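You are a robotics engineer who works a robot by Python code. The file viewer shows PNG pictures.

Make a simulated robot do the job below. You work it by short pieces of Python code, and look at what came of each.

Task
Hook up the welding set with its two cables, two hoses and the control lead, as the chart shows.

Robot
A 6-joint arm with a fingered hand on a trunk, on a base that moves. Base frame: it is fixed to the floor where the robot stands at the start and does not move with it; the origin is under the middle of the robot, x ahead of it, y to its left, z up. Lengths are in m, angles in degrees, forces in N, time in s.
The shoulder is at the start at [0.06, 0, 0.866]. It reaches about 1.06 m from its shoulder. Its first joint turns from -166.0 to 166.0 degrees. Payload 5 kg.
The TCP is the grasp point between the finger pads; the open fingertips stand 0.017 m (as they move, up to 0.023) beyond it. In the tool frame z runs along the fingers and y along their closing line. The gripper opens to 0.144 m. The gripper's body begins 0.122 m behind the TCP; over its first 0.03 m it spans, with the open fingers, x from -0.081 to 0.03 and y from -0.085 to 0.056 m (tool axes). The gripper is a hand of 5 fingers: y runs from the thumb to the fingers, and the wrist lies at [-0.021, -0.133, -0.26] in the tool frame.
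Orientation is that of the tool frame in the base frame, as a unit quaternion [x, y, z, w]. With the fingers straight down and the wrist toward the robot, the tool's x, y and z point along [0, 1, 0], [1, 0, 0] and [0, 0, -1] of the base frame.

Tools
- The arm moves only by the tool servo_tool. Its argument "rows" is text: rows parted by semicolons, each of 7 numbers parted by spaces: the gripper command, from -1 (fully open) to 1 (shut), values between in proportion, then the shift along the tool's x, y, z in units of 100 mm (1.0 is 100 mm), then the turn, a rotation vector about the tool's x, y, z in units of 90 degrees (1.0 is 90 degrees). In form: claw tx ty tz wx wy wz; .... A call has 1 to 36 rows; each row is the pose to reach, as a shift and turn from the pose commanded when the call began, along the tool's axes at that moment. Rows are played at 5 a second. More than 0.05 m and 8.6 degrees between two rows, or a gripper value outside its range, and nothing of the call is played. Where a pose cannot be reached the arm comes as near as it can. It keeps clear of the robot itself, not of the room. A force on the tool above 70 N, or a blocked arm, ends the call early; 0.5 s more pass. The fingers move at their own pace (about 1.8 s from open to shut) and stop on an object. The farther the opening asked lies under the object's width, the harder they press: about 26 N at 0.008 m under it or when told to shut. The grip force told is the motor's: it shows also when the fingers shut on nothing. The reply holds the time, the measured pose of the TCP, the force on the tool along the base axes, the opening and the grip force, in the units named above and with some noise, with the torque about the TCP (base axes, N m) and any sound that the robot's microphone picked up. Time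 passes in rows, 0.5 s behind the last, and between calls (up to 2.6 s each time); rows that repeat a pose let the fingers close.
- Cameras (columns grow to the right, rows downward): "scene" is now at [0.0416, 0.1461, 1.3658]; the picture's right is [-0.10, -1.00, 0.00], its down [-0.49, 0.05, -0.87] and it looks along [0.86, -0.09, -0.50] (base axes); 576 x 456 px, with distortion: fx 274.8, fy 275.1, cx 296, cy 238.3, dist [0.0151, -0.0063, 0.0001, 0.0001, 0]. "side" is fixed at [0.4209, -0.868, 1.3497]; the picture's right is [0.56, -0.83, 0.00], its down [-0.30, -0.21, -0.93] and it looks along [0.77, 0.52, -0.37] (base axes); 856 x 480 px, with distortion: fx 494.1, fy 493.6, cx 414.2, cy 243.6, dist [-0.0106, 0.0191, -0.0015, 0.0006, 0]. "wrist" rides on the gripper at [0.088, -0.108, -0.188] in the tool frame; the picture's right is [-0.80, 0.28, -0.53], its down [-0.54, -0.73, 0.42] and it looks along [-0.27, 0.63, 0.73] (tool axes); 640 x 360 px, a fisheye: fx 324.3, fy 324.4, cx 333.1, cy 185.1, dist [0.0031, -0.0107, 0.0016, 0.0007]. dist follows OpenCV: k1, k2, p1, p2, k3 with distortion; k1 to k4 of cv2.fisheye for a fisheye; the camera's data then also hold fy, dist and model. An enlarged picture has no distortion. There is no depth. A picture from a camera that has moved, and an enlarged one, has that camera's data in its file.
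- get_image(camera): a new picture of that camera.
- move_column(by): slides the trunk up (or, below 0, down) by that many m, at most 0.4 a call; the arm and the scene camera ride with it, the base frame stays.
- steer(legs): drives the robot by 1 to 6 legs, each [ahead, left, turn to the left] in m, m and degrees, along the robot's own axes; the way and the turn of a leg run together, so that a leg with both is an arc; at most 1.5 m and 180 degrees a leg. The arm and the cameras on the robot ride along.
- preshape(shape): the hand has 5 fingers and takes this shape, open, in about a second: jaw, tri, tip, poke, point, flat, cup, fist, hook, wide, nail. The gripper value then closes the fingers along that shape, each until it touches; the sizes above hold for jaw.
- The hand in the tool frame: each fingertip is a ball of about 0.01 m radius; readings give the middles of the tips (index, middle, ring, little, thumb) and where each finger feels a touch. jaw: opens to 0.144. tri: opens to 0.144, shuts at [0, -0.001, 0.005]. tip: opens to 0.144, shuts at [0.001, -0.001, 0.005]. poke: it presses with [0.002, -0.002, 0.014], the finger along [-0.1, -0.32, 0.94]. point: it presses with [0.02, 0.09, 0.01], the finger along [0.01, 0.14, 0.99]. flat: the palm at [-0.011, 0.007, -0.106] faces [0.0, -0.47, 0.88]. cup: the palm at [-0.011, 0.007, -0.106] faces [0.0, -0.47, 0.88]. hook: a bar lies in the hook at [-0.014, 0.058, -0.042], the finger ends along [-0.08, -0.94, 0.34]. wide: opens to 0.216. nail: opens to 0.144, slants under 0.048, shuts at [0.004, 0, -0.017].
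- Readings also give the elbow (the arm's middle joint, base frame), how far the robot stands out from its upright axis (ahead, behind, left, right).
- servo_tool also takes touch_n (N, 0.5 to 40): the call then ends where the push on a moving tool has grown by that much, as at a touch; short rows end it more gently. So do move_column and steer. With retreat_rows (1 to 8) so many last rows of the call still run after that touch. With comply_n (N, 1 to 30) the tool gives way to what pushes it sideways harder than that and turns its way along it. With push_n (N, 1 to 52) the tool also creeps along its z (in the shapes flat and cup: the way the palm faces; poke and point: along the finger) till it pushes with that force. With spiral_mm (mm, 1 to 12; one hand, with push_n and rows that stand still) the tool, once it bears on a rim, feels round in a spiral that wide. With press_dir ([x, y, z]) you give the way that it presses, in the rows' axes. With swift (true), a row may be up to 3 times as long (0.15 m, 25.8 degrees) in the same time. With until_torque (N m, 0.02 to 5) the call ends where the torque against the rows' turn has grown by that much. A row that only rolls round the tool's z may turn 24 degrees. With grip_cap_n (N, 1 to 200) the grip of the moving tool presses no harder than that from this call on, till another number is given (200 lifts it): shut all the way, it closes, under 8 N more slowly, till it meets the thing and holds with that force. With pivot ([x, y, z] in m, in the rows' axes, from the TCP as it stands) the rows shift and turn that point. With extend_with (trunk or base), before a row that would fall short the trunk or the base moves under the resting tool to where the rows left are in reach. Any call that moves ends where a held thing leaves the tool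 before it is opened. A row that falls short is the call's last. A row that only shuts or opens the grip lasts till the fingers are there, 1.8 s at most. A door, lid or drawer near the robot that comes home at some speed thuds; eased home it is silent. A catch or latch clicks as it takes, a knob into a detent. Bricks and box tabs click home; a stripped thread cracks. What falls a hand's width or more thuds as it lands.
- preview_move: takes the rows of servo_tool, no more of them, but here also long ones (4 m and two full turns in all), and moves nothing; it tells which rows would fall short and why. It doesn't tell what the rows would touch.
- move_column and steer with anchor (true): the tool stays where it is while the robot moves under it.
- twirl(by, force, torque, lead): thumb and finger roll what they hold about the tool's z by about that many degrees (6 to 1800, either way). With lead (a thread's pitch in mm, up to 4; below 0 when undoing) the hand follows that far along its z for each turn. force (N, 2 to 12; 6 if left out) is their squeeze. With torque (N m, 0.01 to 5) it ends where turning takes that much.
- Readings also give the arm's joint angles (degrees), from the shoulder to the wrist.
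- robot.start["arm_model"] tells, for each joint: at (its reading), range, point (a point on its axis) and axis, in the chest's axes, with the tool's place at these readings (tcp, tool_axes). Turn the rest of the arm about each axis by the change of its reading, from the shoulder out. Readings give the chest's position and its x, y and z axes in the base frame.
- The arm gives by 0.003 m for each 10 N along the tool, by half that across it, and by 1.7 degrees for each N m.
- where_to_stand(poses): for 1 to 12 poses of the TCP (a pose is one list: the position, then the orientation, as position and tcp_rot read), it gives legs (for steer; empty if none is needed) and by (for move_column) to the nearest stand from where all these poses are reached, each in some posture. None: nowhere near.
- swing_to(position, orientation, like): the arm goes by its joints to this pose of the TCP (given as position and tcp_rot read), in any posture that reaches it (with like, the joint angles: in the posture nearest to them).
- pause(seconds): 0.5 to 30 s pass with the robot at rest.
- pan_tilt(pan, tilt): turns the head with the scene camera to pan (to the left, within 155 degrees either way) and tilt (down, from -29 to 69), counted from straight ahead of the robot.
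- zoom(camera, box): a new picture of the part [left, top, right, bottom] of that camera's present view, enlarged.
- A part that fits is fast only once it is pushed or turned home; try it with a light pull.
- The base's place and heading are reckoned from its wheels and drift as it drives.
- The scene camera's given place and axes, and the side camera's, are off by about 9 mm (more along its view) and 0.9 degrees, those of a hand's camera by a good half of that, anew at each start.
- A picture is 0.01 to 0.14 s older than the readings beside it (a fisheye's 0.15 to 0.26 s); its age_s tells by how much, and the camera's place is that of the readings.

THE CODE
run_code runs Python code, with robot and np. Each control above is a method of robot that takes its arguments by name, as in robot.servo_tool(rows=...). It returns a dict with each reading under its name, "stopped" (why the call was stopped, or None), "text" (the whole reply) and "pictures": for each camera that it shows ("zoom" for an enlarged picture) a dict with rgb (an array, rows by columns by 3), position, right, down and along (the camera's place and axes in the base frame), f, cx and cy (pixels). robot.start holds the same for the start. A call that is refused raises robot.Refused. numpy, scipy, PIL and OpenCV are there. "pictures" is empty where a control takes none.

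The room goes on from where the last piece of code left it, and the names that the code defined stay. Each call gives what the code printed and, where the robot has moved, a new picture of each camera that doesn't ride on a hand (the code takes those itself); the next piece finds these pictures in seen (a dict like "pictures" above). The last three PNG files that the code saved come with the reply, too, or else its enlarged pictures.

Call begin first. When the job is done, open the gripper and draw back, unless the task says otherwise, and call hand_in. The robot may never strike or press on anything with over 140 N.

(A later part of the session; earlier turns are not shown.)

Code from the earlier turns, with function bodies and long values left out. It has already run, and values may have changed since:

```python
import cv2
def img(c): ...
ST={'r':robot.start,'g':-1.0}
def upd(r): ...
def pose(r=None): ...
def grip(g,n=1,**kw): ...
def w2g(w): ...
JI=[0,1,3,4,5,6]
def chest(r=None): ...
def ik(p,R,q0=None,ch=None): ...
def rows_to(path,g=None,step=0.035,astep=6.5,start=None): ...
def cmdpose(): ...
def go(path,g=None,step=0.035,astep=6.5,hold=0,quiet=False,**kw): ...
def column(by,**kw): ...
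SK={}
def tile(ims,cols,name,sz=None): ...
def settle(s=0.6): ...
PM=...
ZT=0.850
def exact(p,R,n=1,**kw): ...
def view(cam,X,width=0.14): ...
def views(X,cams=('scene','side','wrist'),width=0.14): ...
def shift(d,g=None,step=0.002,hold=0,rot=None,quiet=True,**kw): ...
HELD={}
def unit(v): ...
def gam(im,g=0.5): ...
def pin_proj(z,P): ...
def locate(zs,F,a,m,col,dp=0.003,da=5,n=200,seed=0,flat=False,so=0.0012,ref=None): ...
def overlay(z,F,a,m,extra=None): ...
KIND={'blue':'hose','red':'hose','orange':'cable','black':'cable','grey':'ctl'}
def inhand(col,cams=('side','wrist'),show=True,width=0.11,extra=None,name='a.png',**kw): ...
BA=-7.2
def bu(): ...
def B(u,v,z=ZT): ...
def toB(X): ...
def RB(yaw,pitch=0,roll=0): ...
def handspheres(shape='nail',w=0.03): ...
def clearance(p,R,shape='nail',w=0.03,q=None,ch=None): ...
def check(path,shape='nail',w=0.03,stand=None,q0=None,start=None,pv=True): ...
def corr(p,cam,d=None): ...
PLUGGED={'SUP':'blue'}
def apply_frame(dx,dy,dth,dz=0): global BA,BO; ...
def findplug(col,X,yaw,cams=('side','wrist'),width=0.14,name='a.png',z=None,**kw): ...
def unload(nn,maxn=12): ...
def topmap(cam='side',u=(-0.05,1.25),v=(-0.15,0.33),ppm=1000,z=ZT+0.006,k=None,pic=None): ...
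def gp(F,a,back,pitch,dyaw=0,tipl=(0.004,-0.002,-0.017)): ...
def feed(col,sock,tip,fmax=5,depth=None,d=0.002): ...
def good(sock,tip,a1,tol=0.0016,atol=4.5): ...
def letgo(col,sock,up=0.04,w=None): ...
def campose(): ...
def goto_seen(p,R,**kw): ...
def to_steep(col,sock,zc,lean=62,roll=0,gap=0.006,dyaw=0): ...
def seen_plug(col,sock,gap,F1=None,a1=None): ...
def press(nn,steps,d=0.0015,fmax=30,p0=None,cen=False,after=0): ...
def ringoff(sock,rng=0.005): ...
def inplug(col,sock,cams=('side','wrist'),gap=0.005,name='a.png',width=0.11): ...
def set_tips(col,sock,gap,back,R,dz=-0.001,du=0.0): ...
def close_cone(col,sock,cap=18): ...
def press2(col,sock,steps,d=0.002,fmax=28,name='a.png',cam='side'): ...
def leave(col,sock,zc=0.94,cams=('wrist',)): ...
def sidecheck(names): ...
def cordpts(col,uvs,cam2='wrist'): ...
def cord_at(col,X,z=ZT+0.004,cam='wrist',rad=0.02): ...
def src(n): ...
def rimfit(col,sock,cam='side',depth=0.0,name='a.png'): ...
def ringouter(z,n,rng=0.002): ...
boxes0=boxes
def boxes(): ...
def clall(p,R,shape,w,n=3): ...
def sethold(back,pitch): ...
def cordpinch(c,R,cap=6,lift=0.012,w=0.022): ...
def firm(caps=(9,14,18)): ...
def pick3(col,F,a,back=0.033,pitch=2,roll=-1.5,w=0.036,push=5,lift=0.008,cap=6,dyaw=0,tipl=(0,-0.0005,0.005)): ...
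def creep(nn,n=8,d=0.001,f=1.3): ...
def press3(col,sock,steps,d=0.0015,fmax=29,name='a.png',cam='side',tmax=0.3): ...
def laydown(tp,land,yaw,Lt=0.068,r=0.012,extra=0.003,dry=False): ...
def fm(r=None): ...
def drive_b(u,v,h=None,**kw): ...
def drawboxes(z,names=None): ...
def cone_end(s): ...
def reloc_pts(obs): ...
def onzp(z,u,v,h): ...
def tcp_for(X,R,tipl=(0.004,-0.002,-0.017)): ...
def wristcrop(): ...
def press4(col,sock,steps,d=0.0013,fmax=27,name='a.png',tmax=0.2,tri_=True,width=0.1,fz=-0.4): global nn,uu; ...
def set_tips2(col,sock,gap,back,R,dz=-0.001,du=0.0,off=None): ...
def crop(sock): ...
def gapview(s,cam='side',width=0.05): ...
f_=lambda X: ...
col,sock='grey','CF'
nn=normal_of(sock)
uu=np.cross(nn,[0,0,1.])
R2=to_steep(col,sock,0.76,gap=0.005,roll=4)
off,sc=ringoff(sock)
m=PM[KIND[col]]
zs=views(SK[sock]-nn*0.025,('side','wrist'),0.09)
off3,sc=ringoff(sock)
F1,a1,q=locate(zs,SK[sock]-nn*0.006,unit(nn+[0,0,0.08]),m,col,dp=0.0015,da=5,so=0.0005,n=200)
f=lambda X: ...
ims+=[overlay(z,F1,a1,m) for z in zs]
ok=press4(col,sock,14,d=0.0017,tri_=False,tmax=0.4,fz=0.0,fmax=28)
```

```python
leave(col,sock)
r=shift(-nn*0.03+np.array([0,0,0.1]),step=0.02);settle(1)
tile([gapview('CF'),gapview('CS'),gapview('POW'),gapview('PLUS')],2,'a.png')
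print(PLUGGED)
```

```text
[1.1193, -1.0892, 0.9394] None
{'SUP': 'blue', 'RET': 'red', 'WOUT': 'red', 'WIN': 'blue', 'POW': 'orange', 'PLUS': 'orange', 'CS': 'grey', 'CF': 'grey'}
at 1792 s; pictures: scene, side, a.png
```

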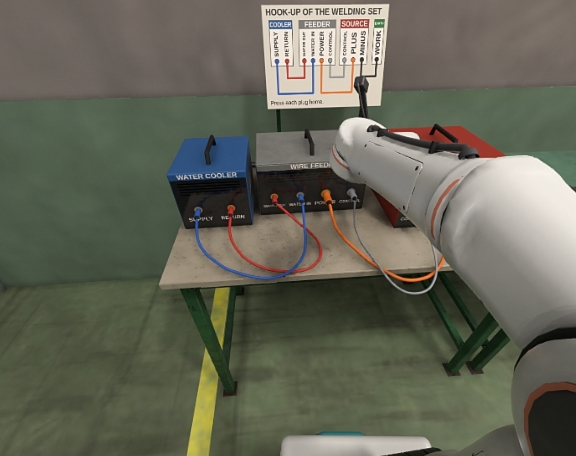

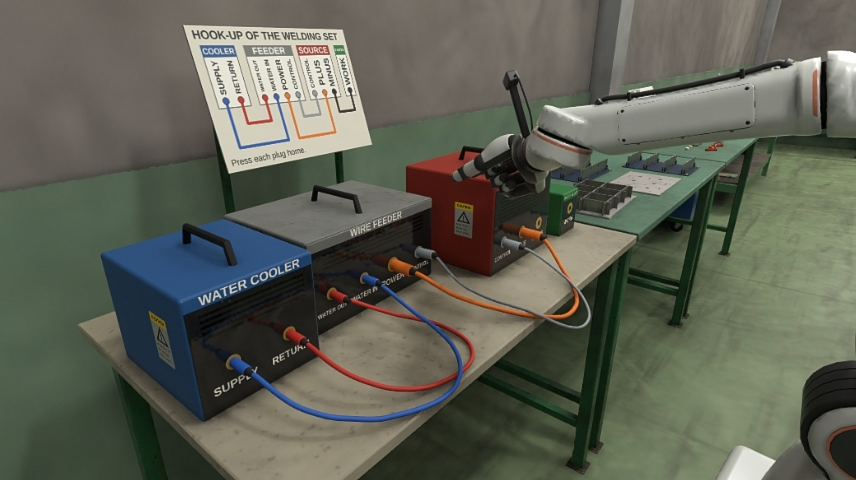

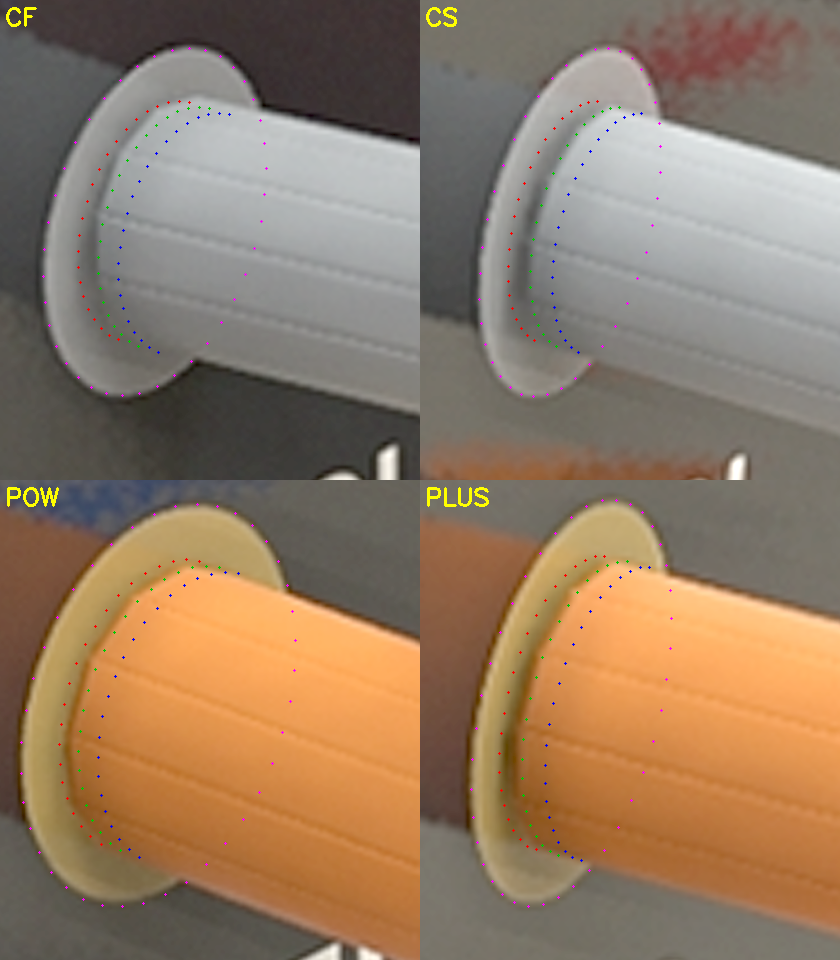

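```python
print(toB(pose()[0]),chest()[0])
```

```text
[0.5808 0.1659 1.1195] [ 1.1193 -1.0894  0.9394]
at 1792 s; pictures: none, as the robot has not moved
```

```python
column(round(1.178-chest()[0][2],3));settle();ST['cmd']=pose();print(toB(pose()[0]))
path=[(B(0.50,0.10,1.40),RB(85,45))]
check(path,'tip');go(path,step=0.03,astep=5,quiet=True);settle()
drive_b(0.1,-0.55)
drive_b(-0.5,-0.45,15)
```

```text
[1.1191, -1.0895, 1.1784] None
[0.5827 0.1669 1.3592]
[0.5 0.1 1.4] [-24.  -7.  98. -80.  87. 113.] min|j6| 56 maxj4 109 (0.298, 'index', 'source') 
every row is in reach
[0.7416, -1.0685, 79.5] None
at [ 0.095 -0.548] 85.1 hand [0.112 0.082 1.401]
[0.157, -0.9225, 10.9] None
at [-0.501 -0.46 ] 16.5 hand [ 0.091 -0.245  1.401]
at 1808 s; pictures: scene, side
```

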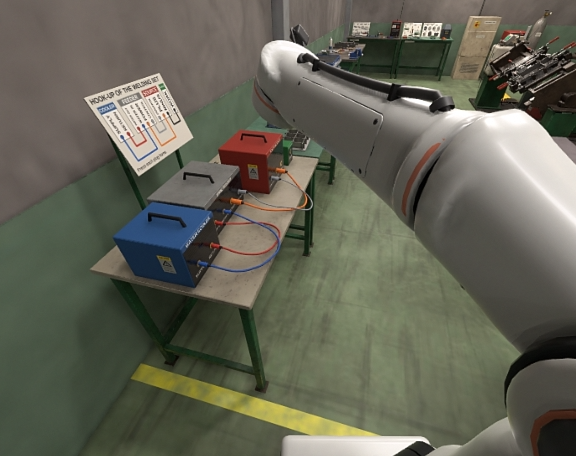

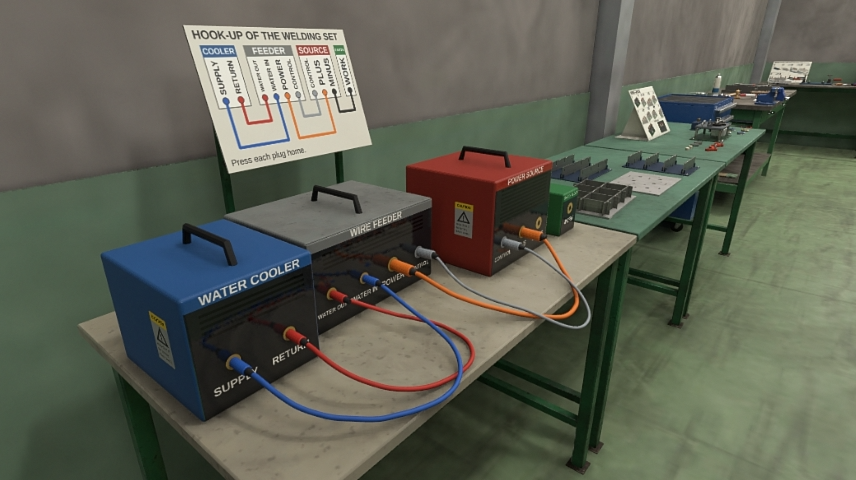

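```python
drive_b(-0.52,0.33,touch_n=10)
apply_frame(-0.035,0.071,np.radians(2.4))
X,Y,H=ST['r']['robot x, y, heading'];print(toB([X,Y,0])[:2],H-BA)
upd(robot.pan_tilt(pan=-10,tilt=42));settle(1)
z1=view('scene',B(0.3,0.3,0.95),0.9)
zw=corr(img('wrist'),'wrist')
im=drawboxes(z1)
for s in PLUGGED:
    u=pin_proj(z1,cone_end(s));cv2.circle(im,(int(u[0]),int(u[1])),2,(0,255,0),-1)
tile([im,drawboxes(zw)],2,'a.png')
```

```text
[0.2106, -0.0919, 10.4] None
at [-0.529  0.372] 16.0 hand [0.067 0.581 1.401]
[-0.4819  0.3498] 13.645518072595411
at 1827 s; pictures: scene, side, a.png
```

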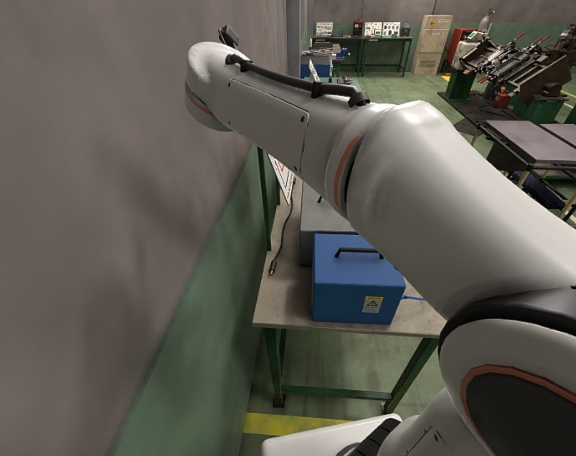

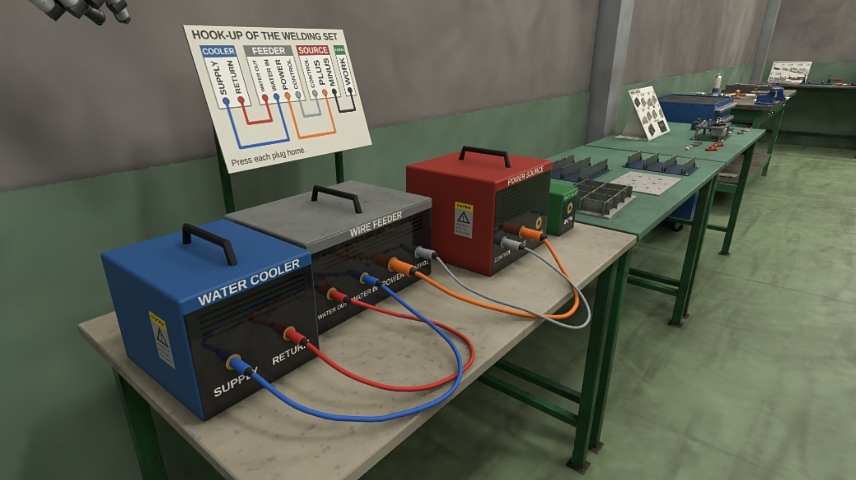

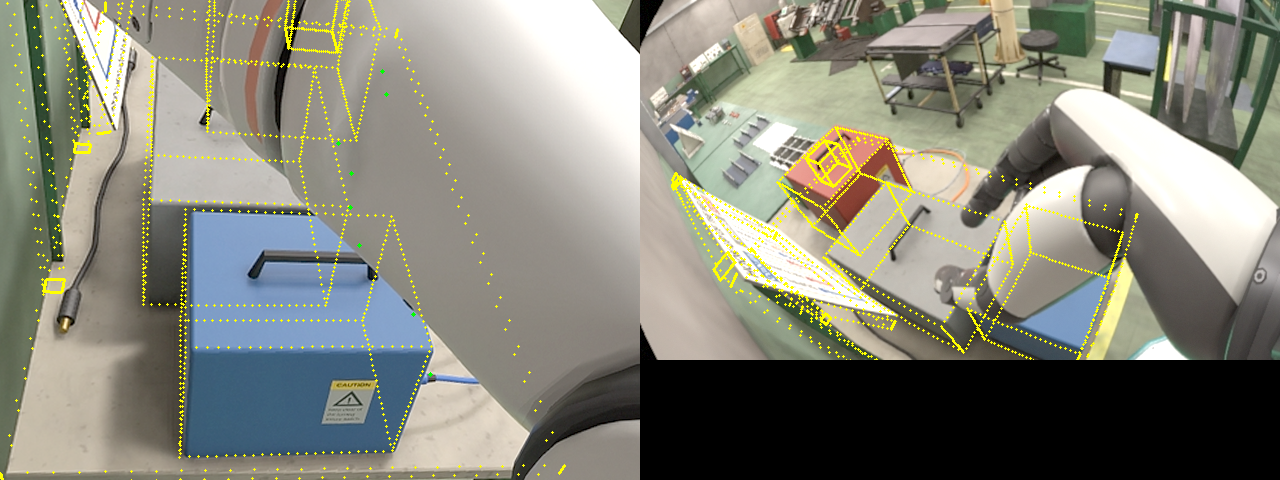

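```python
col='black';print(KIND,PM)
zs=view('scene',B(0.26,0.635,ZT+0.012),0.2)
F,a=findplug('black',B(0.24,0.638,ZT),180,cams=('scene',),width=0.16,name=None,dp=0.008)
zq=view('scene',B(0.26,0.635,ZT+0.012),0.2)
tile([overlay(zq,F,a,PM[KIND[col]]),topmap('scene',u=(0.1,1.0),v=(0.52,0.72),ppm=700)],2,'a.png')
for bx in boxes0():
    if any(k in bx[0] for k in('chart','post','wall')): print(bx[0],toB(bx[1]),bx[3])
```

```text
{'blue': 'hose', 'red': 'hose', 'orange': 'cable', 'black': 'cable', 'grey': 'ctl'} {'hose': {'r': 0.0079, 'L': 0.034, 'rp': 0.004, 'Lp': 0.016, 'c0': 0.0057, 'c1': 0.0046, 'Lc': 0.012}, 'cable': {'r': 0.0118, 'L': 0.05, 'rp': 0.006, 'Lp': 0.018, 'c0': 0.0085, 'c1': 0.0052, 'Lc': 0.012}, 'ctl': {'r': 0.0097, 'L': 0.042, 'rp': 0.0052, 'Lp': 0.011, 'c0': 0.0062, 'c1': 0.0038, 'Lc': 0.012}}
black [0.2147 0.6377 0.8634] yaw 175.5 pitch 1.0 (array([0.36]), array([], dtype=float64))
wall [0.5   0.848 1.2  ] [3.   0.05 1.2 ]
chart [0.525 0.632 1.251] [0.215 0.008 0.155]
post [0.342 0.675 1.1  ] [0.013 0.013 0.3  ]
post [0.692 0.675 1.1  ] [0.013 0.013 0.3  ]
at 1827 s; pictures: a.png
```

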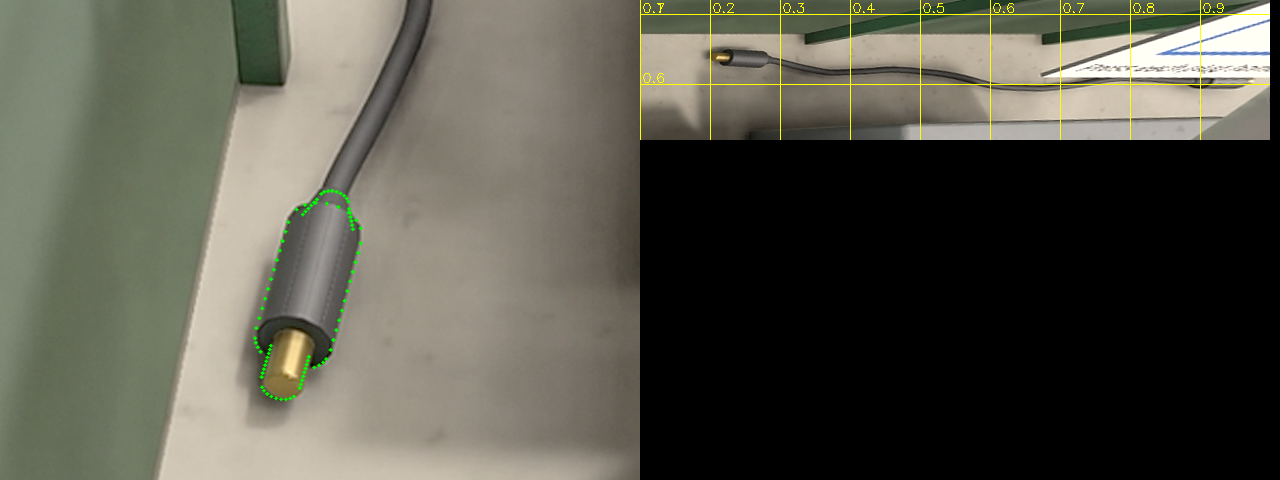

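```python
FB,aB=F.copy(),a.copy()
ch=chest();chs=(ch[0]*[1,1,0]+[0,0,1.0],ch[1])
q0=np.array(ST['r']['joint angles'],float)
def qto(p,R,ch,q=None):
    q=q0.copy() if q is None else q;cur=(pose()[0]+[0,0,ch[0][2]-chest()[0][2]],pose()[1])
    for pp,RR in rows_to([(p,R)],step=0.05,astep=15,start=cur): q,e=ik(pp,RR,q,ch)
    return q,e
qb,e=qto(B(0.24,0.63,0.88),RB(6,10,8),chs);print(qb[JI].round(),e)
for name,back in (('body',0.025),('cord',0.078)):
    res=[]
    for yaw in (-15,-5,5,15,25):
        for pitch in (10,20,30):
            for roll in (0,5,10,15,20):
                R=RB(yaw,pitch,roll);X=FB-aB*back;X[2]=ZT+0.0125;p=tcp_for(X,R)
                q,e=ik(p,R,qb,chs);c=clearance(p,R,'nail',0.036,q,chs)
                cl=[x for x in clall(p,R,'nail',0.036,n=5) if x[2]!='table'][:2]
                res.append((min(cl[0][0],999 if c[2]=='table' else c[0]*1000),yaw,pitch,roll,round(e,4),c,cl))
    res.sort(key=lambda x:-x[0]);print(name)
    for r_ in res[:12]: print(r_)
```

```text
[-17.  45.  61. -60.  96.  95.] 4.2589514638202737e-13
body
(29, 25, 30, 5, 0.0, (0.017, 'curled', 'table'), [(29, 'index', 'feeder'), (41, 'palm', 'cooler')])
(28, 5, 30, 15, 0.0, (0.01, 'curled', 'table'), [(28, 'wrist', 'wall'), (29, 'index', 'feeder')])
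(27, -5, 20, 20, 0.0, (0.018, 'curled', 'table'), [(27, 'wrist', 'wall'), (29, 'index', 'feeder')])
(27, 15, 30, 10, 0.0, (0.013, 'curled', 'table'), [(27, 'index', 'feeder'), (33, 'wrist', 'wall')])
(25, 5, 30, 20, 0.0, (0.005, 'curled', 'table'), [(25, 'index', 'feeder'), (49, 'palm', 'cooler')])
(25, 25, 20, 5, 0.0, (0.025, 'wrist', 'wall'), [(25, 'wrist', 'wall'), (30, 'knuckle', 'feeder')])
(25, 25, 30, 10, 0.0, (0.013, 'curled', 'table'), [(25, 'index', 'feeder'), (34, 'palm', 'cooler')])
(24, -5, 30, 20, 0.0, (0.005, 'curled', 'table'), [(24, 'wrist', 'wall'), (33, 'index', 'feeder')])
(24, 5, 20, 15, 0.0, (0.023, 'curled', 'table'), [(24, 'wrist', 'wall'), (26, 'index', 'feeder')])
(23, 15, 20, 10, 0.0, (0.023, 'wrist', 'wall'), [(23, 'wrist', 'wall'), (26, 'index', 'feeder')])
(23, 15, 30, 15, 0.0, (0.01, 'curled', 'table'), [(23, 'index', 'feeder'), (41, 'palm', 'cooler')])
(23, 25, 10, 10, 0.0, (0.023, 'knuckle', 'feeder'), [(23, 'knuckle', 'feeder'), (28, 'wrist', 'wall')])
cord
(18, 25, 30, 0, 0.0, (0.018, 'knuckle', 'feeder'), [(18, 'knuckle', 'feeder'), (23, 'wrist', 'wall')])
(16, 25, 20, 5, 0.0, (0.016, 'curled', 'feeder'), [(16, 'curled', 'feeder'), (29, 'wrist', 'wall')])
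(14, 15, 30, 5, 0.0, (0.014, 'wrist', 'wall'), [(14, 'wrist', 'wall'), (16, 'knuckle', 'feeder')])
(12, 15, 20, 10, 0.0, (0.012, 'knuckle', 'feeder'), [(12, 'knuckle', 'feeder'), (21, 'camera', 'post')])
(11, 25, 30, 5, 0.0, (0.011, 'knuckle', 'feeder'), [(11, 'knuckle', 'feeder'), (36, 'palm', 'cooler')])
(10, 25, 20, 10, 0.0, (0.01, 'palm', 'feeder'), [(10, 'palm', 'feeder'), (33, 'camera', 'post')])
(8, 5, 30, 10, 0.0, (0.008, 'wrist', 'wall'), [(8, 'wrist', 'wall'), (14, 'knuckle', 'feeder')])
(8, 15, 10, 10, 0.0, (0.008, 'camera', 'post'), [(8, 'camera', 'post'), (15, 'knuckle', 'feeder')])
(8, 15, 30, 10, 0.0, (0.008, 'knuckle', 'feeder'), [(8, 'knuckle', 'feeder'), (37, 'wrist', 'wall')])
(8, 25, 10, 5, 0.0, (0.008, 'palm', 'feeder'), [(8, 'palm', 'feeder'), (11, 'wrist', 'wall')])
(8, 25, 20, 0, 0.0, (0.008, 'wrist', 'wall'), [(8, 'wrist', 'wall'), (20, 'curled', 'feeder')])
(6, -5, 30, 20, 0.0, (0.005, 'curled', 'table'), [(6, 'knuckle', 'feeder'), (28, 'wrist', 'wall')])
at 1827 s; pictures: none, as the robot has not moved
```

```python
upd(robot.preshape(shape='nail'));ST['g']=-1;ST['cmd']=None;grip(w2g(0.038),3,grip_cap_n=200);settle();ST['cmd']=pose()
RBk=RB(10,25,12);X=FB-aB*0.025;X[2]=ZT+0.0125;pg=tcp_for(X,RBk)
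path=[(B(0.13,0.58,1.33),RB(10,30,12))]
check(path,'nail',0.038);r=go(path,step=0.02,astep=4,touch_n=8,quiet=True);print(r['stopped'])
column(round(1.0-chest()[0][2],3));settle();ST['cmd']=pose()
path=[(B(0.17,0.62,1.0),RBk),(pg+[0,0,0.06]-bu()[0]*0.02,RBk)]
check(path+[(pg,RBk)],'nail',0.038)
```

```text
[0.13 0.58 1.33] [-20.   2.  89. -63.  90.  99.] min|j6| 88 maxj4 95 (0.086, 'wrist', 'wall') 
every row is in reach
None
[0.2112, -0.0885, 1.0006] None
[0.17 0.62 1.  ] [-21.  16.  91. -58.  78. 111.] min|j6| 78 maxj4 92 (0.042, 'wrist', 'wall') 
[0.223 0.638 0.905] [-19.  29.  87. -58.  69. 119.] min|j6| 69 maxj4 91 (0.024, 'wrist', 'wall') 
[0.243 0.638 0.845] [-18.  35.  86. -59.  63. 124.] min|j6| 63 maxj4 86 (0.02, 'curled', 'table') 
every row is in reach
at 1838 s; pictures: scene, side
```

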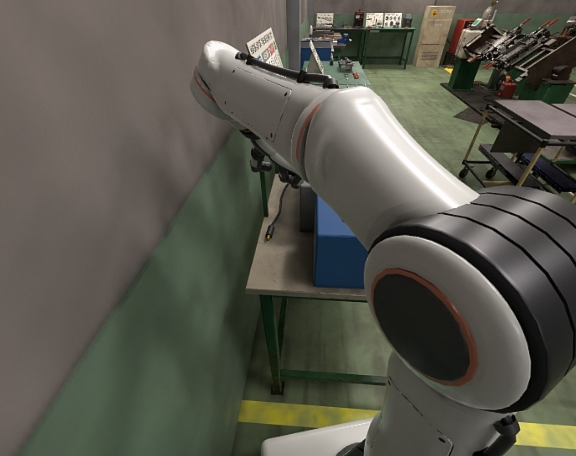

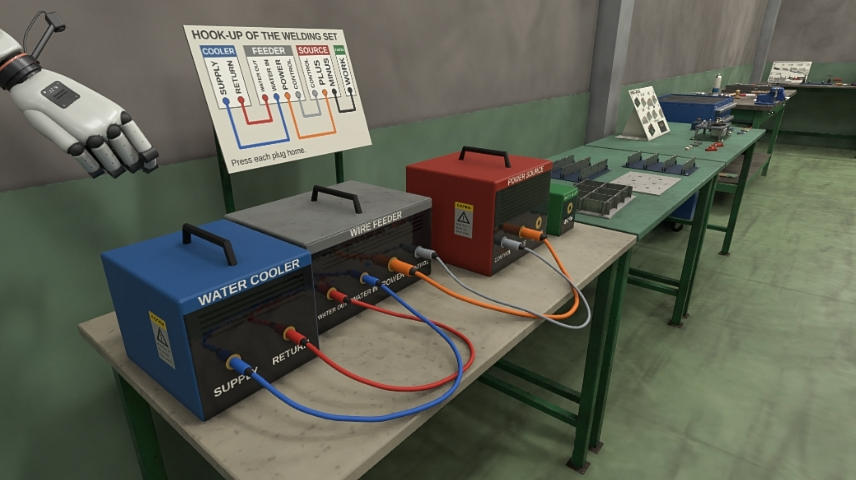

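```python
r=go(path,step=0.012,astep=3,touch_n=6,quiet=True);print(r['stopped'],toB(pose()[0]));settle(1)
F,a=findplug('black',FB-aB*0.025,175.5,cams=('wrist',),width=0.14,name=None,dp=0.006)
zq=view('wrist',FB-aB*0.025,0.16)
z2=corr(img('wrist'),'wrist')
tile([overlay(zq,F,a,PM[KIND[col]]),drawboxes(z2),gam(view('side',B(0.1,0.68,1.1),0.6)['rgb'],0.7),gam(view('scene',B(0.2,0.65,1.0),0.5)['rgb'],0.7)],2,'a.png')
```

```text
None [0.222  0.6364 0.9034]
black [0.2151 0.6377 0.8635] yaw 176.1 pitch 2.0 (array([0.36]), array([], dtype=float64))
at 1851 s; pictures: scene, side, a.png
```

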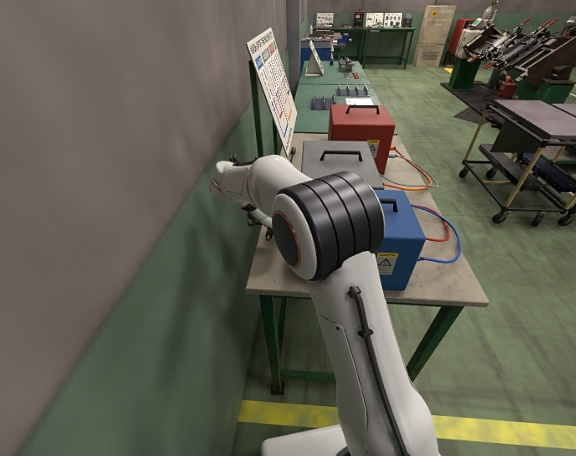

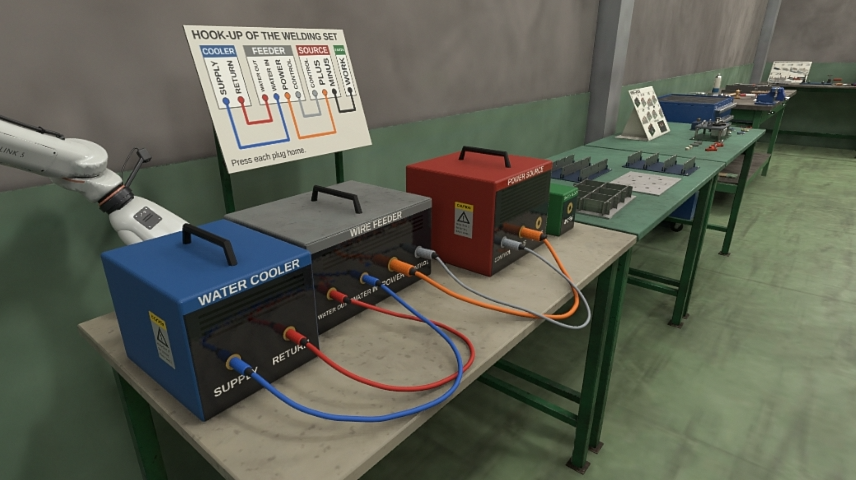

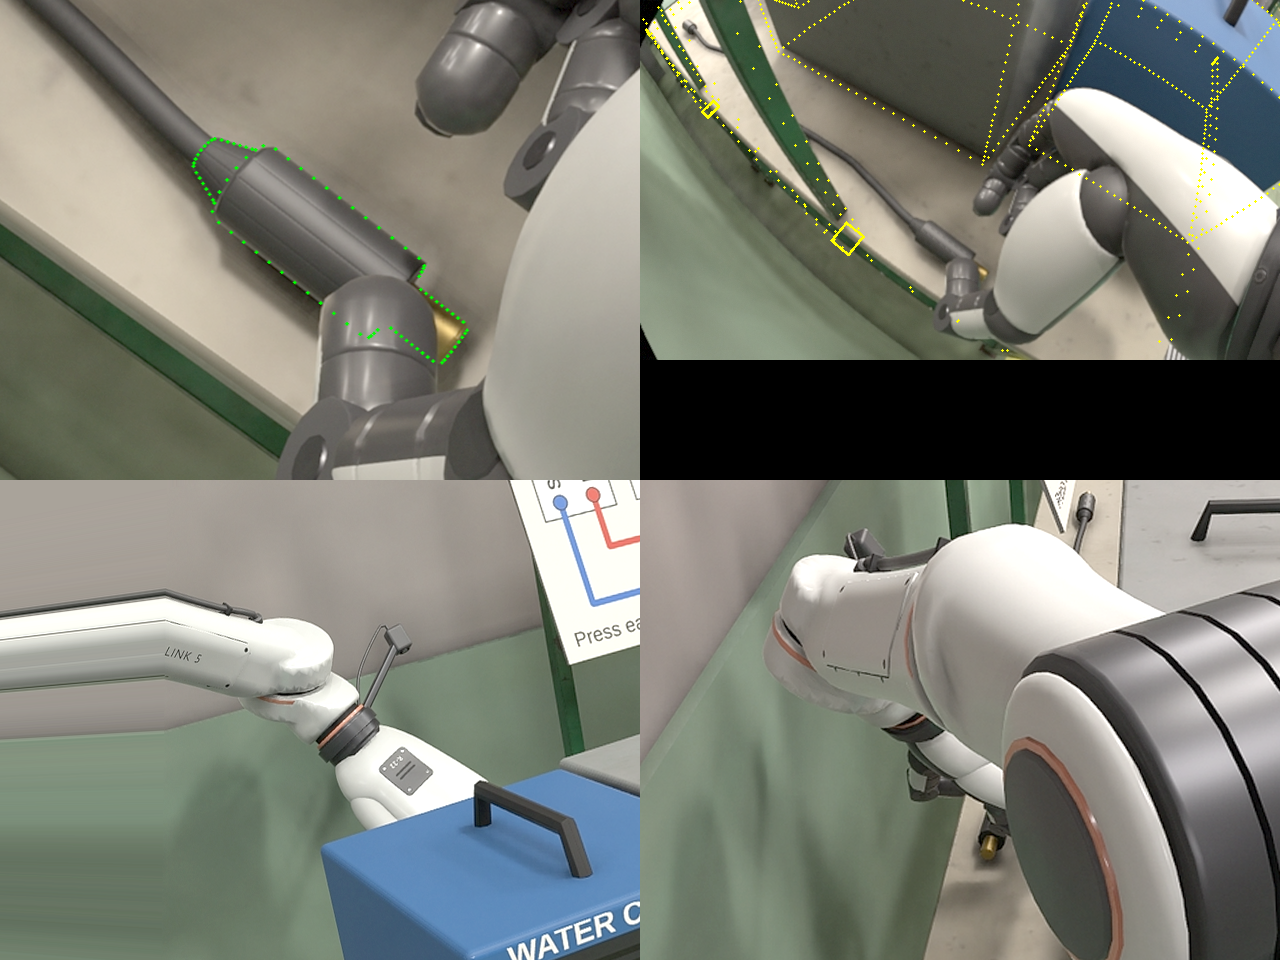

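```python
ah=unit([a[0],a[1],0]);X=F-ah*0.028;X[2]=ZT+0.0125;R=RB(8,24,12);pg=tcp_for(X,R)
print(clall(pg,R,'nail',0.038,n=5))
go((pg+[0,0,0.035],R),step=0.008,astep=2,touch_n=6,quiet=True);exact(pg+[0,0,0.03],R)
r=go((pg+[0,0,-0.004],R),step=0.002,touch_n=3,quiet=True);r=settle(0.5);dz=pose()[0][2]-pg[2]
print('down to %.1f'%(dz*1000),r['stopped'],r.get('mean force'),r.get('touch'),r['fingertips'])
tile([gam(view('wrist',X,0.12)['rgb'],0.6),gam(view('scene',X,0.15)['rgb'],0.6)],2,'a.png')
```

```text
[(-4, 'index', 'table'), (18, 'wrist', 'wall'), (26, 'index', 'feeder'), (57, 'palm', 'cooler'), (71, 'camera', 'post')]
err [1.8934 0.4291 2.3977] [ 0.24  0.02 -0.19]
down to 5.5 None [-0.83, -0.08, 1.6] [[-0.0044, 0.0339, -0.0081], None, None, None, None] [[0.0024, 0.0291, -0.0159], [-0.0115, -0.0049, -0.0672], [-0.0351, -0.0102, -0.078], [-0.0502, -0.0124, -0.0881], [0.0016, -0.0315, -0.0171]]
at 1859 s; pictures: scene, side, a.png
```

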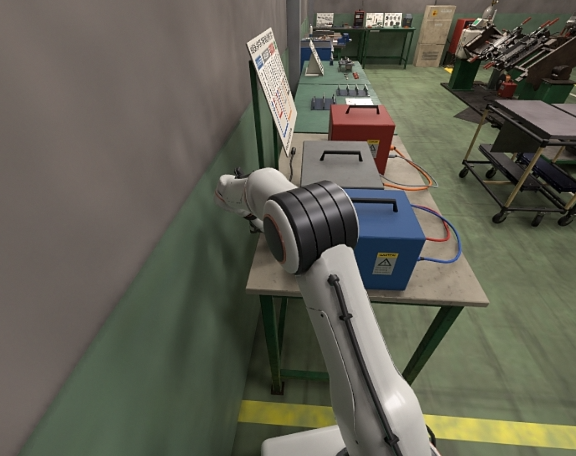

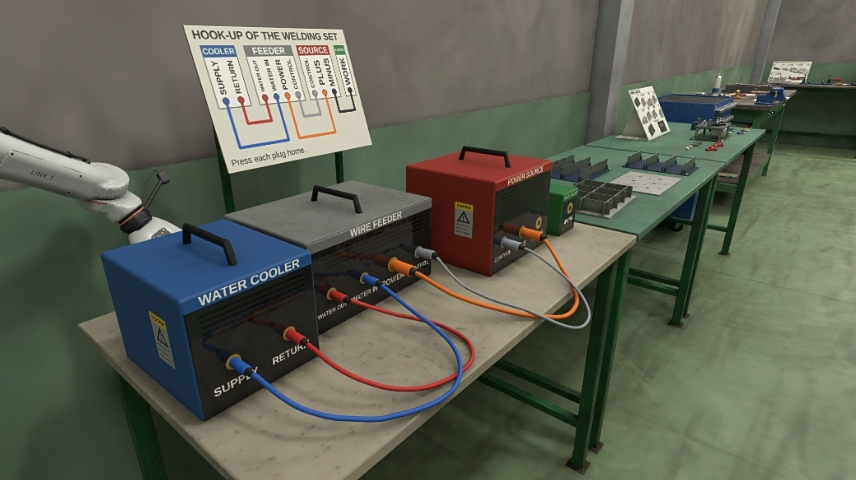

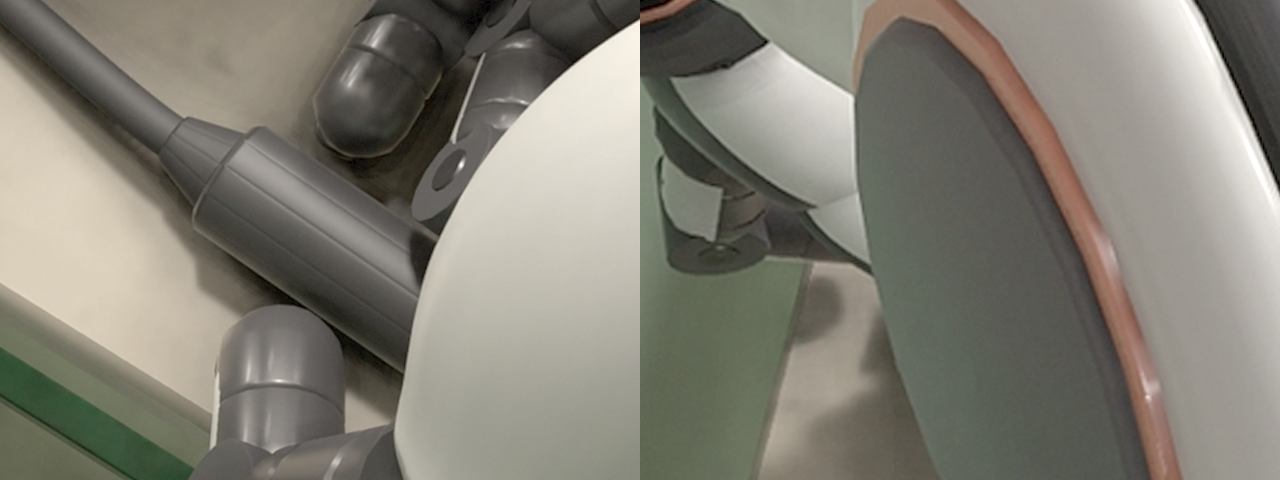

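```python
r=grip(1,4,grip_cap_n=5,push_n=3);ST['cmd']=None;print('shut',r['grip_width'],r['grasp_force'],r.get('touch'),(pose()[0][2]-pg[2])*1000)
r=shift([0,0,0.004],step=0.002,hold=1);r=grip(1,3,grip_cap_n=9);r=settle();ST['cmd']=pose();print('lifted',r['grip_width'],r['grasp_force'],r.get('mean force'),r.get('touch'))
p,Rm=pose();HELD['F']=Rm.inv().apply(F-p);HELD['a']=Rm.inv().apply(a)
F1,a1=inhand('black',cams=('wrist',),width=0.12)
print(toB(F1))
```

```text
shut 0.0179 5.3 [[0.0043, 0.0089, -0.015], None, None, None, [0.0012, -0.015, -0.0161]] 3.997719192202487
lifted 0.017 9.1 [0.12, -0.2, 0.1] [[0.0044, 0.0098, -0.0155], None, None, None, [0.0006, -0.0152, -0.017]]
in hand [-0.0253 -0.0084 -0.0201] [-0.8817 -0.247  -0.402 ] world [0.9255 0.1574 0.8597] yaw 175.4 pitch 2.8 (array([0.09]), array([], dtype=float64))
[0.2177 0.6393 0.8597]
at 1863 s; pictures: scene, side, a.png
```

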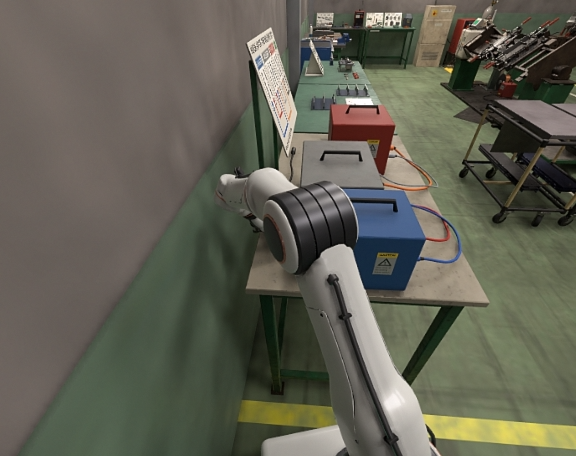

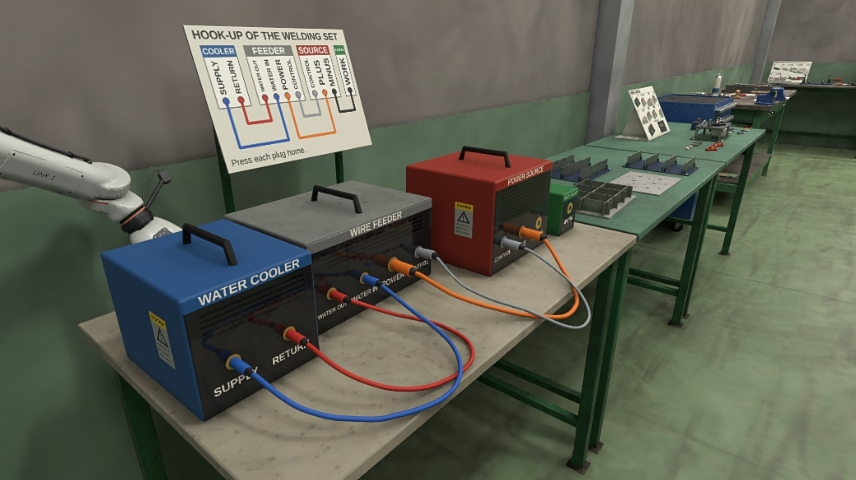

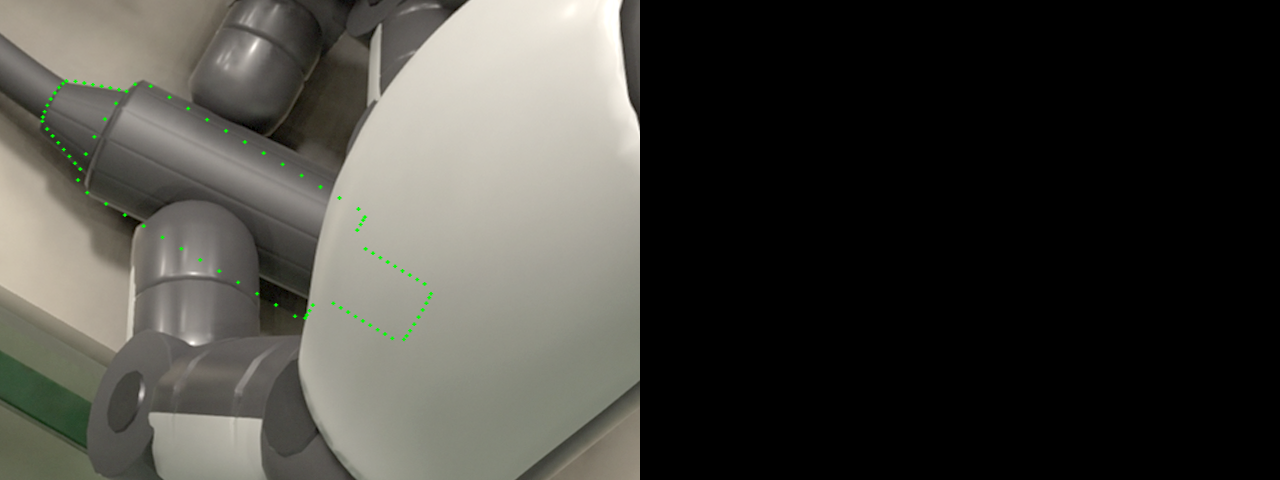

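```python
q0=np.array(ST['r']['joint angles'],float);print(q0,[ (j['range']) for j in robot.start['arm_model']['joints']] if 'joints' in robot.start['arm_model'] else robot.start['arm_model'].keys())
ch=chest()
# joint path from reversed to natural, high above the bench's corner
q=q0.copy();cur=pose()
for wp in [(B(0.0,0.56,1.0),RB(10,20,10)),(B(0.0,0.56,1.15),RB(60,5,0)),(B(0.02,0.60,1.1),RB(120,3,0)),(B(0.04,0.62,1.0),RB(170,3,0))]:
    for pp,RR in rows_to([wp],step=0.03,astep=10,start=cur): q,e=ik(pp,RR,q,ch)
    cur=wp;print(q[JI].round(),e)
qn=q.copy()
for fu,fv in((0.02,0.632),(0.0,0.625),(0.03,0.64),(0.05,0.64)):
  for yaw in (165,172,180,188):
    R=RB(yaw,3,-1.5);ah=R.apply([1,0,0]);ah[2]=0;X=B(fu,fv,ZT+0.0125)-unit(ah)*0.0335;p=X-R.apply([0,-0.0005,0.005])
    q,e=ik(p,R,qn,ch);print(fu,fv,yaw,q[JI].round(),round(e,4),clearance(p,R,'tri',0.036,q,ch),[x for x in clall(p,R,'tri',0.036,n=4) if x[2]!='table'][:2])
```

```text
[-18.3  36.7   0.   81.5 -58.   67.6 121.7] dict_keys(['at', 'range', 'point', 'axis', 'slides', 'tcp', 'tool_axes'])
[-28.  -8. 118. -60.  86. 113.] 1.522206604144582e-10
[-24. -14. 102. -60.  89.  47.] 1.5997470678831803e-14
[ -8. -13. 108.  -5.  58. -27.] 1.286718226863929e-11
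[   0.    7.  100.   18.   76. -102.] 9.497240669796345e-14
0.02 0.632 165 [   0.   15.  111.   35.   56. -108.] 0.0 (-0.013, 'wrist', 'cooler') [(-13, 'wrist', 'cooler'), (-3, 'wrist', 'cooler handle')]
0.02 0.632 172 [   0.   18.  107.   31.   62. -114.] 0.0 (-0.014, 'wrist', 'cooler handle') [(-14, 'wrist', 'cooler handle'), (-13, 'wrist', 'cooler')]
0.02 0.632 180 [  -0.   21.  103.   27.   69. -120.] 0.0 (-0.019, 'wrist', 'cooler handle') [(-19, 'wrist', 'cooler handle'), (-12, 'wrist', 'cooler')]
0.02 0.632 188 [  -1.   24.   98.   23.   75. -126.] 0.0 (-0.015, 'wrist', 'cooler handle') [(-15, 'wrist', 'cooler handle'), (-10, 'wrist', 'cooler')]
0.0 0.625 165 [   1.   12.  115.   36.   56. -109.] 0.0 (-0.013, 'wrist', 'cooler') [(-13, 'wrist', 'cooler'), (11, 'wrist', 'cooler handle')]
0.0 0.625 172 [   1.   15.  111.   32.   61. -115.] 0.0 (-0.013, 'wrist', 'cooler') [(-13, 'wrist', 'cooler'), (-3, 'wrist', 'cooler handle')]
0.0 0.625 180 [   0.   18.  107.   28.   68. -121.] 0.0 (-0.013, 'wrist', 'cooler handle') [(-13, 'wrist', 'cooler'), (-13, 'wrist', 'cooler handle')]
0.0 0.625 188 [  -0.   21.  103.   24.   74. -127.] 0.0 (-0.015, 'wrist', 'cooler handle') [(-15, 'wrist', 'cooler handle'), (-12, 'wrist', 'cooler')]
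0.03 0.64 165 [  -0.   17.  109.   34.   56. -107.] 0.0 (-0.012, 'wrist', 'cooler') [(-12, 'wrist', 'cooler'), (-6, 'wrist', 'cooler handle')]
0.03 0.64 172 [  -0.   19.  105.   31.   62. -113.] 0.0 (-0.014, 'wrist', 'cooler handle') [(-14, 'wrist', 'cooler handle'), (-12, 'wrist', 'cooler')]
0.03 0.64 180 [  -1.   22.  100.   27.   69. -119.] 0.0 (-0.016, 'wrist', 'cooler handle') [(-16, 'wrist', 'cooler handle'), (-11, 'wrist', 'cooler')]
0.03 0.64 188 [  -1.   25.   96.   23.   76. -125.] 0.0 (-0.008, 'wrist', 'cooler') [(-8, 'wrist', 'cooler'), (-8, 'wrist', 'cooler handle')]
0.05 0.64 165 [   0.   19.  105.   33.   57. -107.] 0.0 (-0.019, 'wrist', 'cooler handle') [(-19, 'wrist', 'cooler handle'), (-12, 'wrist', 'cooler')]
0.05 0.64 172 [   0.   22.  101.   30.   64. -112.] 0.0 (-0.023, 'wrist', 'cooler handle') [(-23, 'wrist', 'cooler handle'), (-12, 'wrist', 'cooler')]
0.05 0.64 180 [  -0.   25.   96.   26.   71. -119.] 0.0 (-0.018, 'wrist', 'cooler handle') [(-18, 'wrist', 'cooler handle'), (-11, 'wrist', 'cooler')]
0.05 0.64 188 [  -1.   28.   92.   21.   77. -125.] 0.0 (-0.008, 'wrist', 'cooler handle') [(-8, 'wrist', 'cooler'), (-8, 'wrist', 'cooler handle')]
at 1863 s; pictures: none, as the robot has not moved
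```

```python
nm,C,rad=handspheres('tri',0.036)
for n_,c_,r_ in zip(nm,C,rad):
    if n_ in('wrist','camera','palm'): print(n_,np.round(c_,3),r_)
for bx in boxes0():
    if 'cooler' in bx[0]: print(bx[0],toB(bx[1]),bx[3])
for fu,fv in ((0.02,0.632),(0.0,0.635),(-0.01,0.64),(0.0,0.65)):
  for yaw in (160,170,180):
    out=[]
    for pitch,roll in ((3,-1.5),(3,3),(3,6),(0,0),(0,4)):
      R=RB(yaw,pitch,roll);ah=R.apply([1,0,0]);ah[2]=0;X=B(fu,fv,ZT+0.0125)-unit(ah)*0.0335;p=X-R.apply([0,-0.0005,0.005])
      out.append([x[0] for x in clall(p,R,'tri',0.036,n=4) if x[2]!='table'][:2])
    print(fu,fv,yaw,out)
```

```text
palm [-0.06   0.033 -0.125] 0.022
palm [-0.058 -0.01  -0.145] 0.024
palm [-0.055 -0.055 -0.17 ] 0.028
palm [-0.02  -0.02  -0.155] 0.035
wrist [-0.021 -0.133 -0.26 ] 0.085
camera [ 0.094 -0.114 -0.196] 0.026
camera [ 0.05  -0.11  -0.205] 0.018
cooler [0.1288 0.3559 0.95  ] [0.108 0.13  0.1  ]
cooler handle [0.1288 0.3559 1.07  ] [0.012 0.085 0.022]
0.02 0.632 160 [[-13, 7], [-1, 14], [7, 22], [-7, 22], [4, 30]]
0.02 0.632 170 [[-13, -11], [0, 4], [9, 15], [-7, 5], [5, 18]]
0.02 0.632 180 [[-19, -12], [2, 2], [13, 17], [-6, -5], [7, 13]]
0.0 0.635 160 [[-12, 26], [-1, 31], [8, 37], [-6, 41], [5, 46]]
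0.0 0.635 170 [[-12, 5], [1, 18], [11, 28], [-7, 21], [6, 33]]
0.0 0.635 180 [[-12, -7], [4, 13], [15, 26], [-5, 8], [9, 25]]
-0.01 0.64 160 [[-12, 36], [0, 41], [10, 47], [-3, 51], [8, 57]]
-0.01 0.64 170 [[-12, 16], [2, 28], [13, 37], [-6, 32], [8, 43]]
-0.01 0.64 180 [[-11, 3], [6, 22], [17, 35], [-4, 18], [11, 34]]
0.0 0.65 160 [[-11, 32], [3, 39], [14, 46], [-3, 47], [11, 55]]
0.0 0.65 170 [[-11, 14], [6, 28], [17, 39], [-3, 30], [12, 42]]
0.0 0.65 180 [[-8, 5], [10, 25], [23, 39], [-1, 19], [16, 36]]
at 1863 s; pictures: none, as the robot has not moved
```

```python
p,R=cmdpose();U,V=bu()
TL=np.array([0.003,-0.003,-0.017]);X0=p+R.apply(TL);print(toB(X0))
for yaw,pitch,roll in ((8,24,12),(-5,20,17),(-10,15,19),(-15,15,20)):
    Rn=RB(yaw,pitch,roll);Xn=B(0.045,0.627,X0[2]+0.002);print(yaw,pitch,roll,clall(Xn-Rn.apply(TL),Rn,'nail',0.02,n=4))
path=[(p-U*0.12-V*0.008,R)]
check(path,'nail',0.02)
r=go(path,step=0.008,touch_n=8,quiet=True);print(r['stopped'],r['grip_width'],r.get('touch'));r=settle(1);print(r['mean force'])
Xc=pose()[0]+pose()[1].apply(TL)
tile([gam(view('wrist',Xc,0.14)['rgb'],0.6),gam(img('wrist')['rgb'],0.7),gam(view('scene',Xc,0.25)['rgb'],0.6)],2,'a.png')
```

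```text
[0.2457 0.6384 0.8674]
8 24 12 [(4, 'index', 'table'), (28, 'wrist', 'wall'), (60, 'knuckle', 'cooler'), (157, 'knuckle', 'cooler handle')]
-5 20 17 [(2, 'index', 'table'), (23, 'wrist', 'wall'), (58, 'knuckle', 'cooler'), (161, 'knuckle', 'cooler handle')]
-10 15 19 [(1, 'index', 'table'), (27, 'wrist', 'wall'), (56, 'knuckle', 'cooler'), (159, 'knuckle', 'cooler handle')]
-15 15 20 [(1, 'index', 'table'), (24, 'wrist', 'wall'), (57, 'knuckle', 'cooler'), (163, 'knuckle', 'cooler handle')]
[0.13  0.631 0.85 ] [-25.  22. 105. -60.  64. 134.] min|j6| 64 maxj4 105 (0.017, 'wrist', 'wall') 
every row is in reach
None 0.0156 [[0.0045, 0.0092, -0.0133], None, None, None, [0.0007, -0.0138, -0.0155]]
[-0.26, -0.12, -0.89]
at 1870 s; pictures: scene, side, a.png
```

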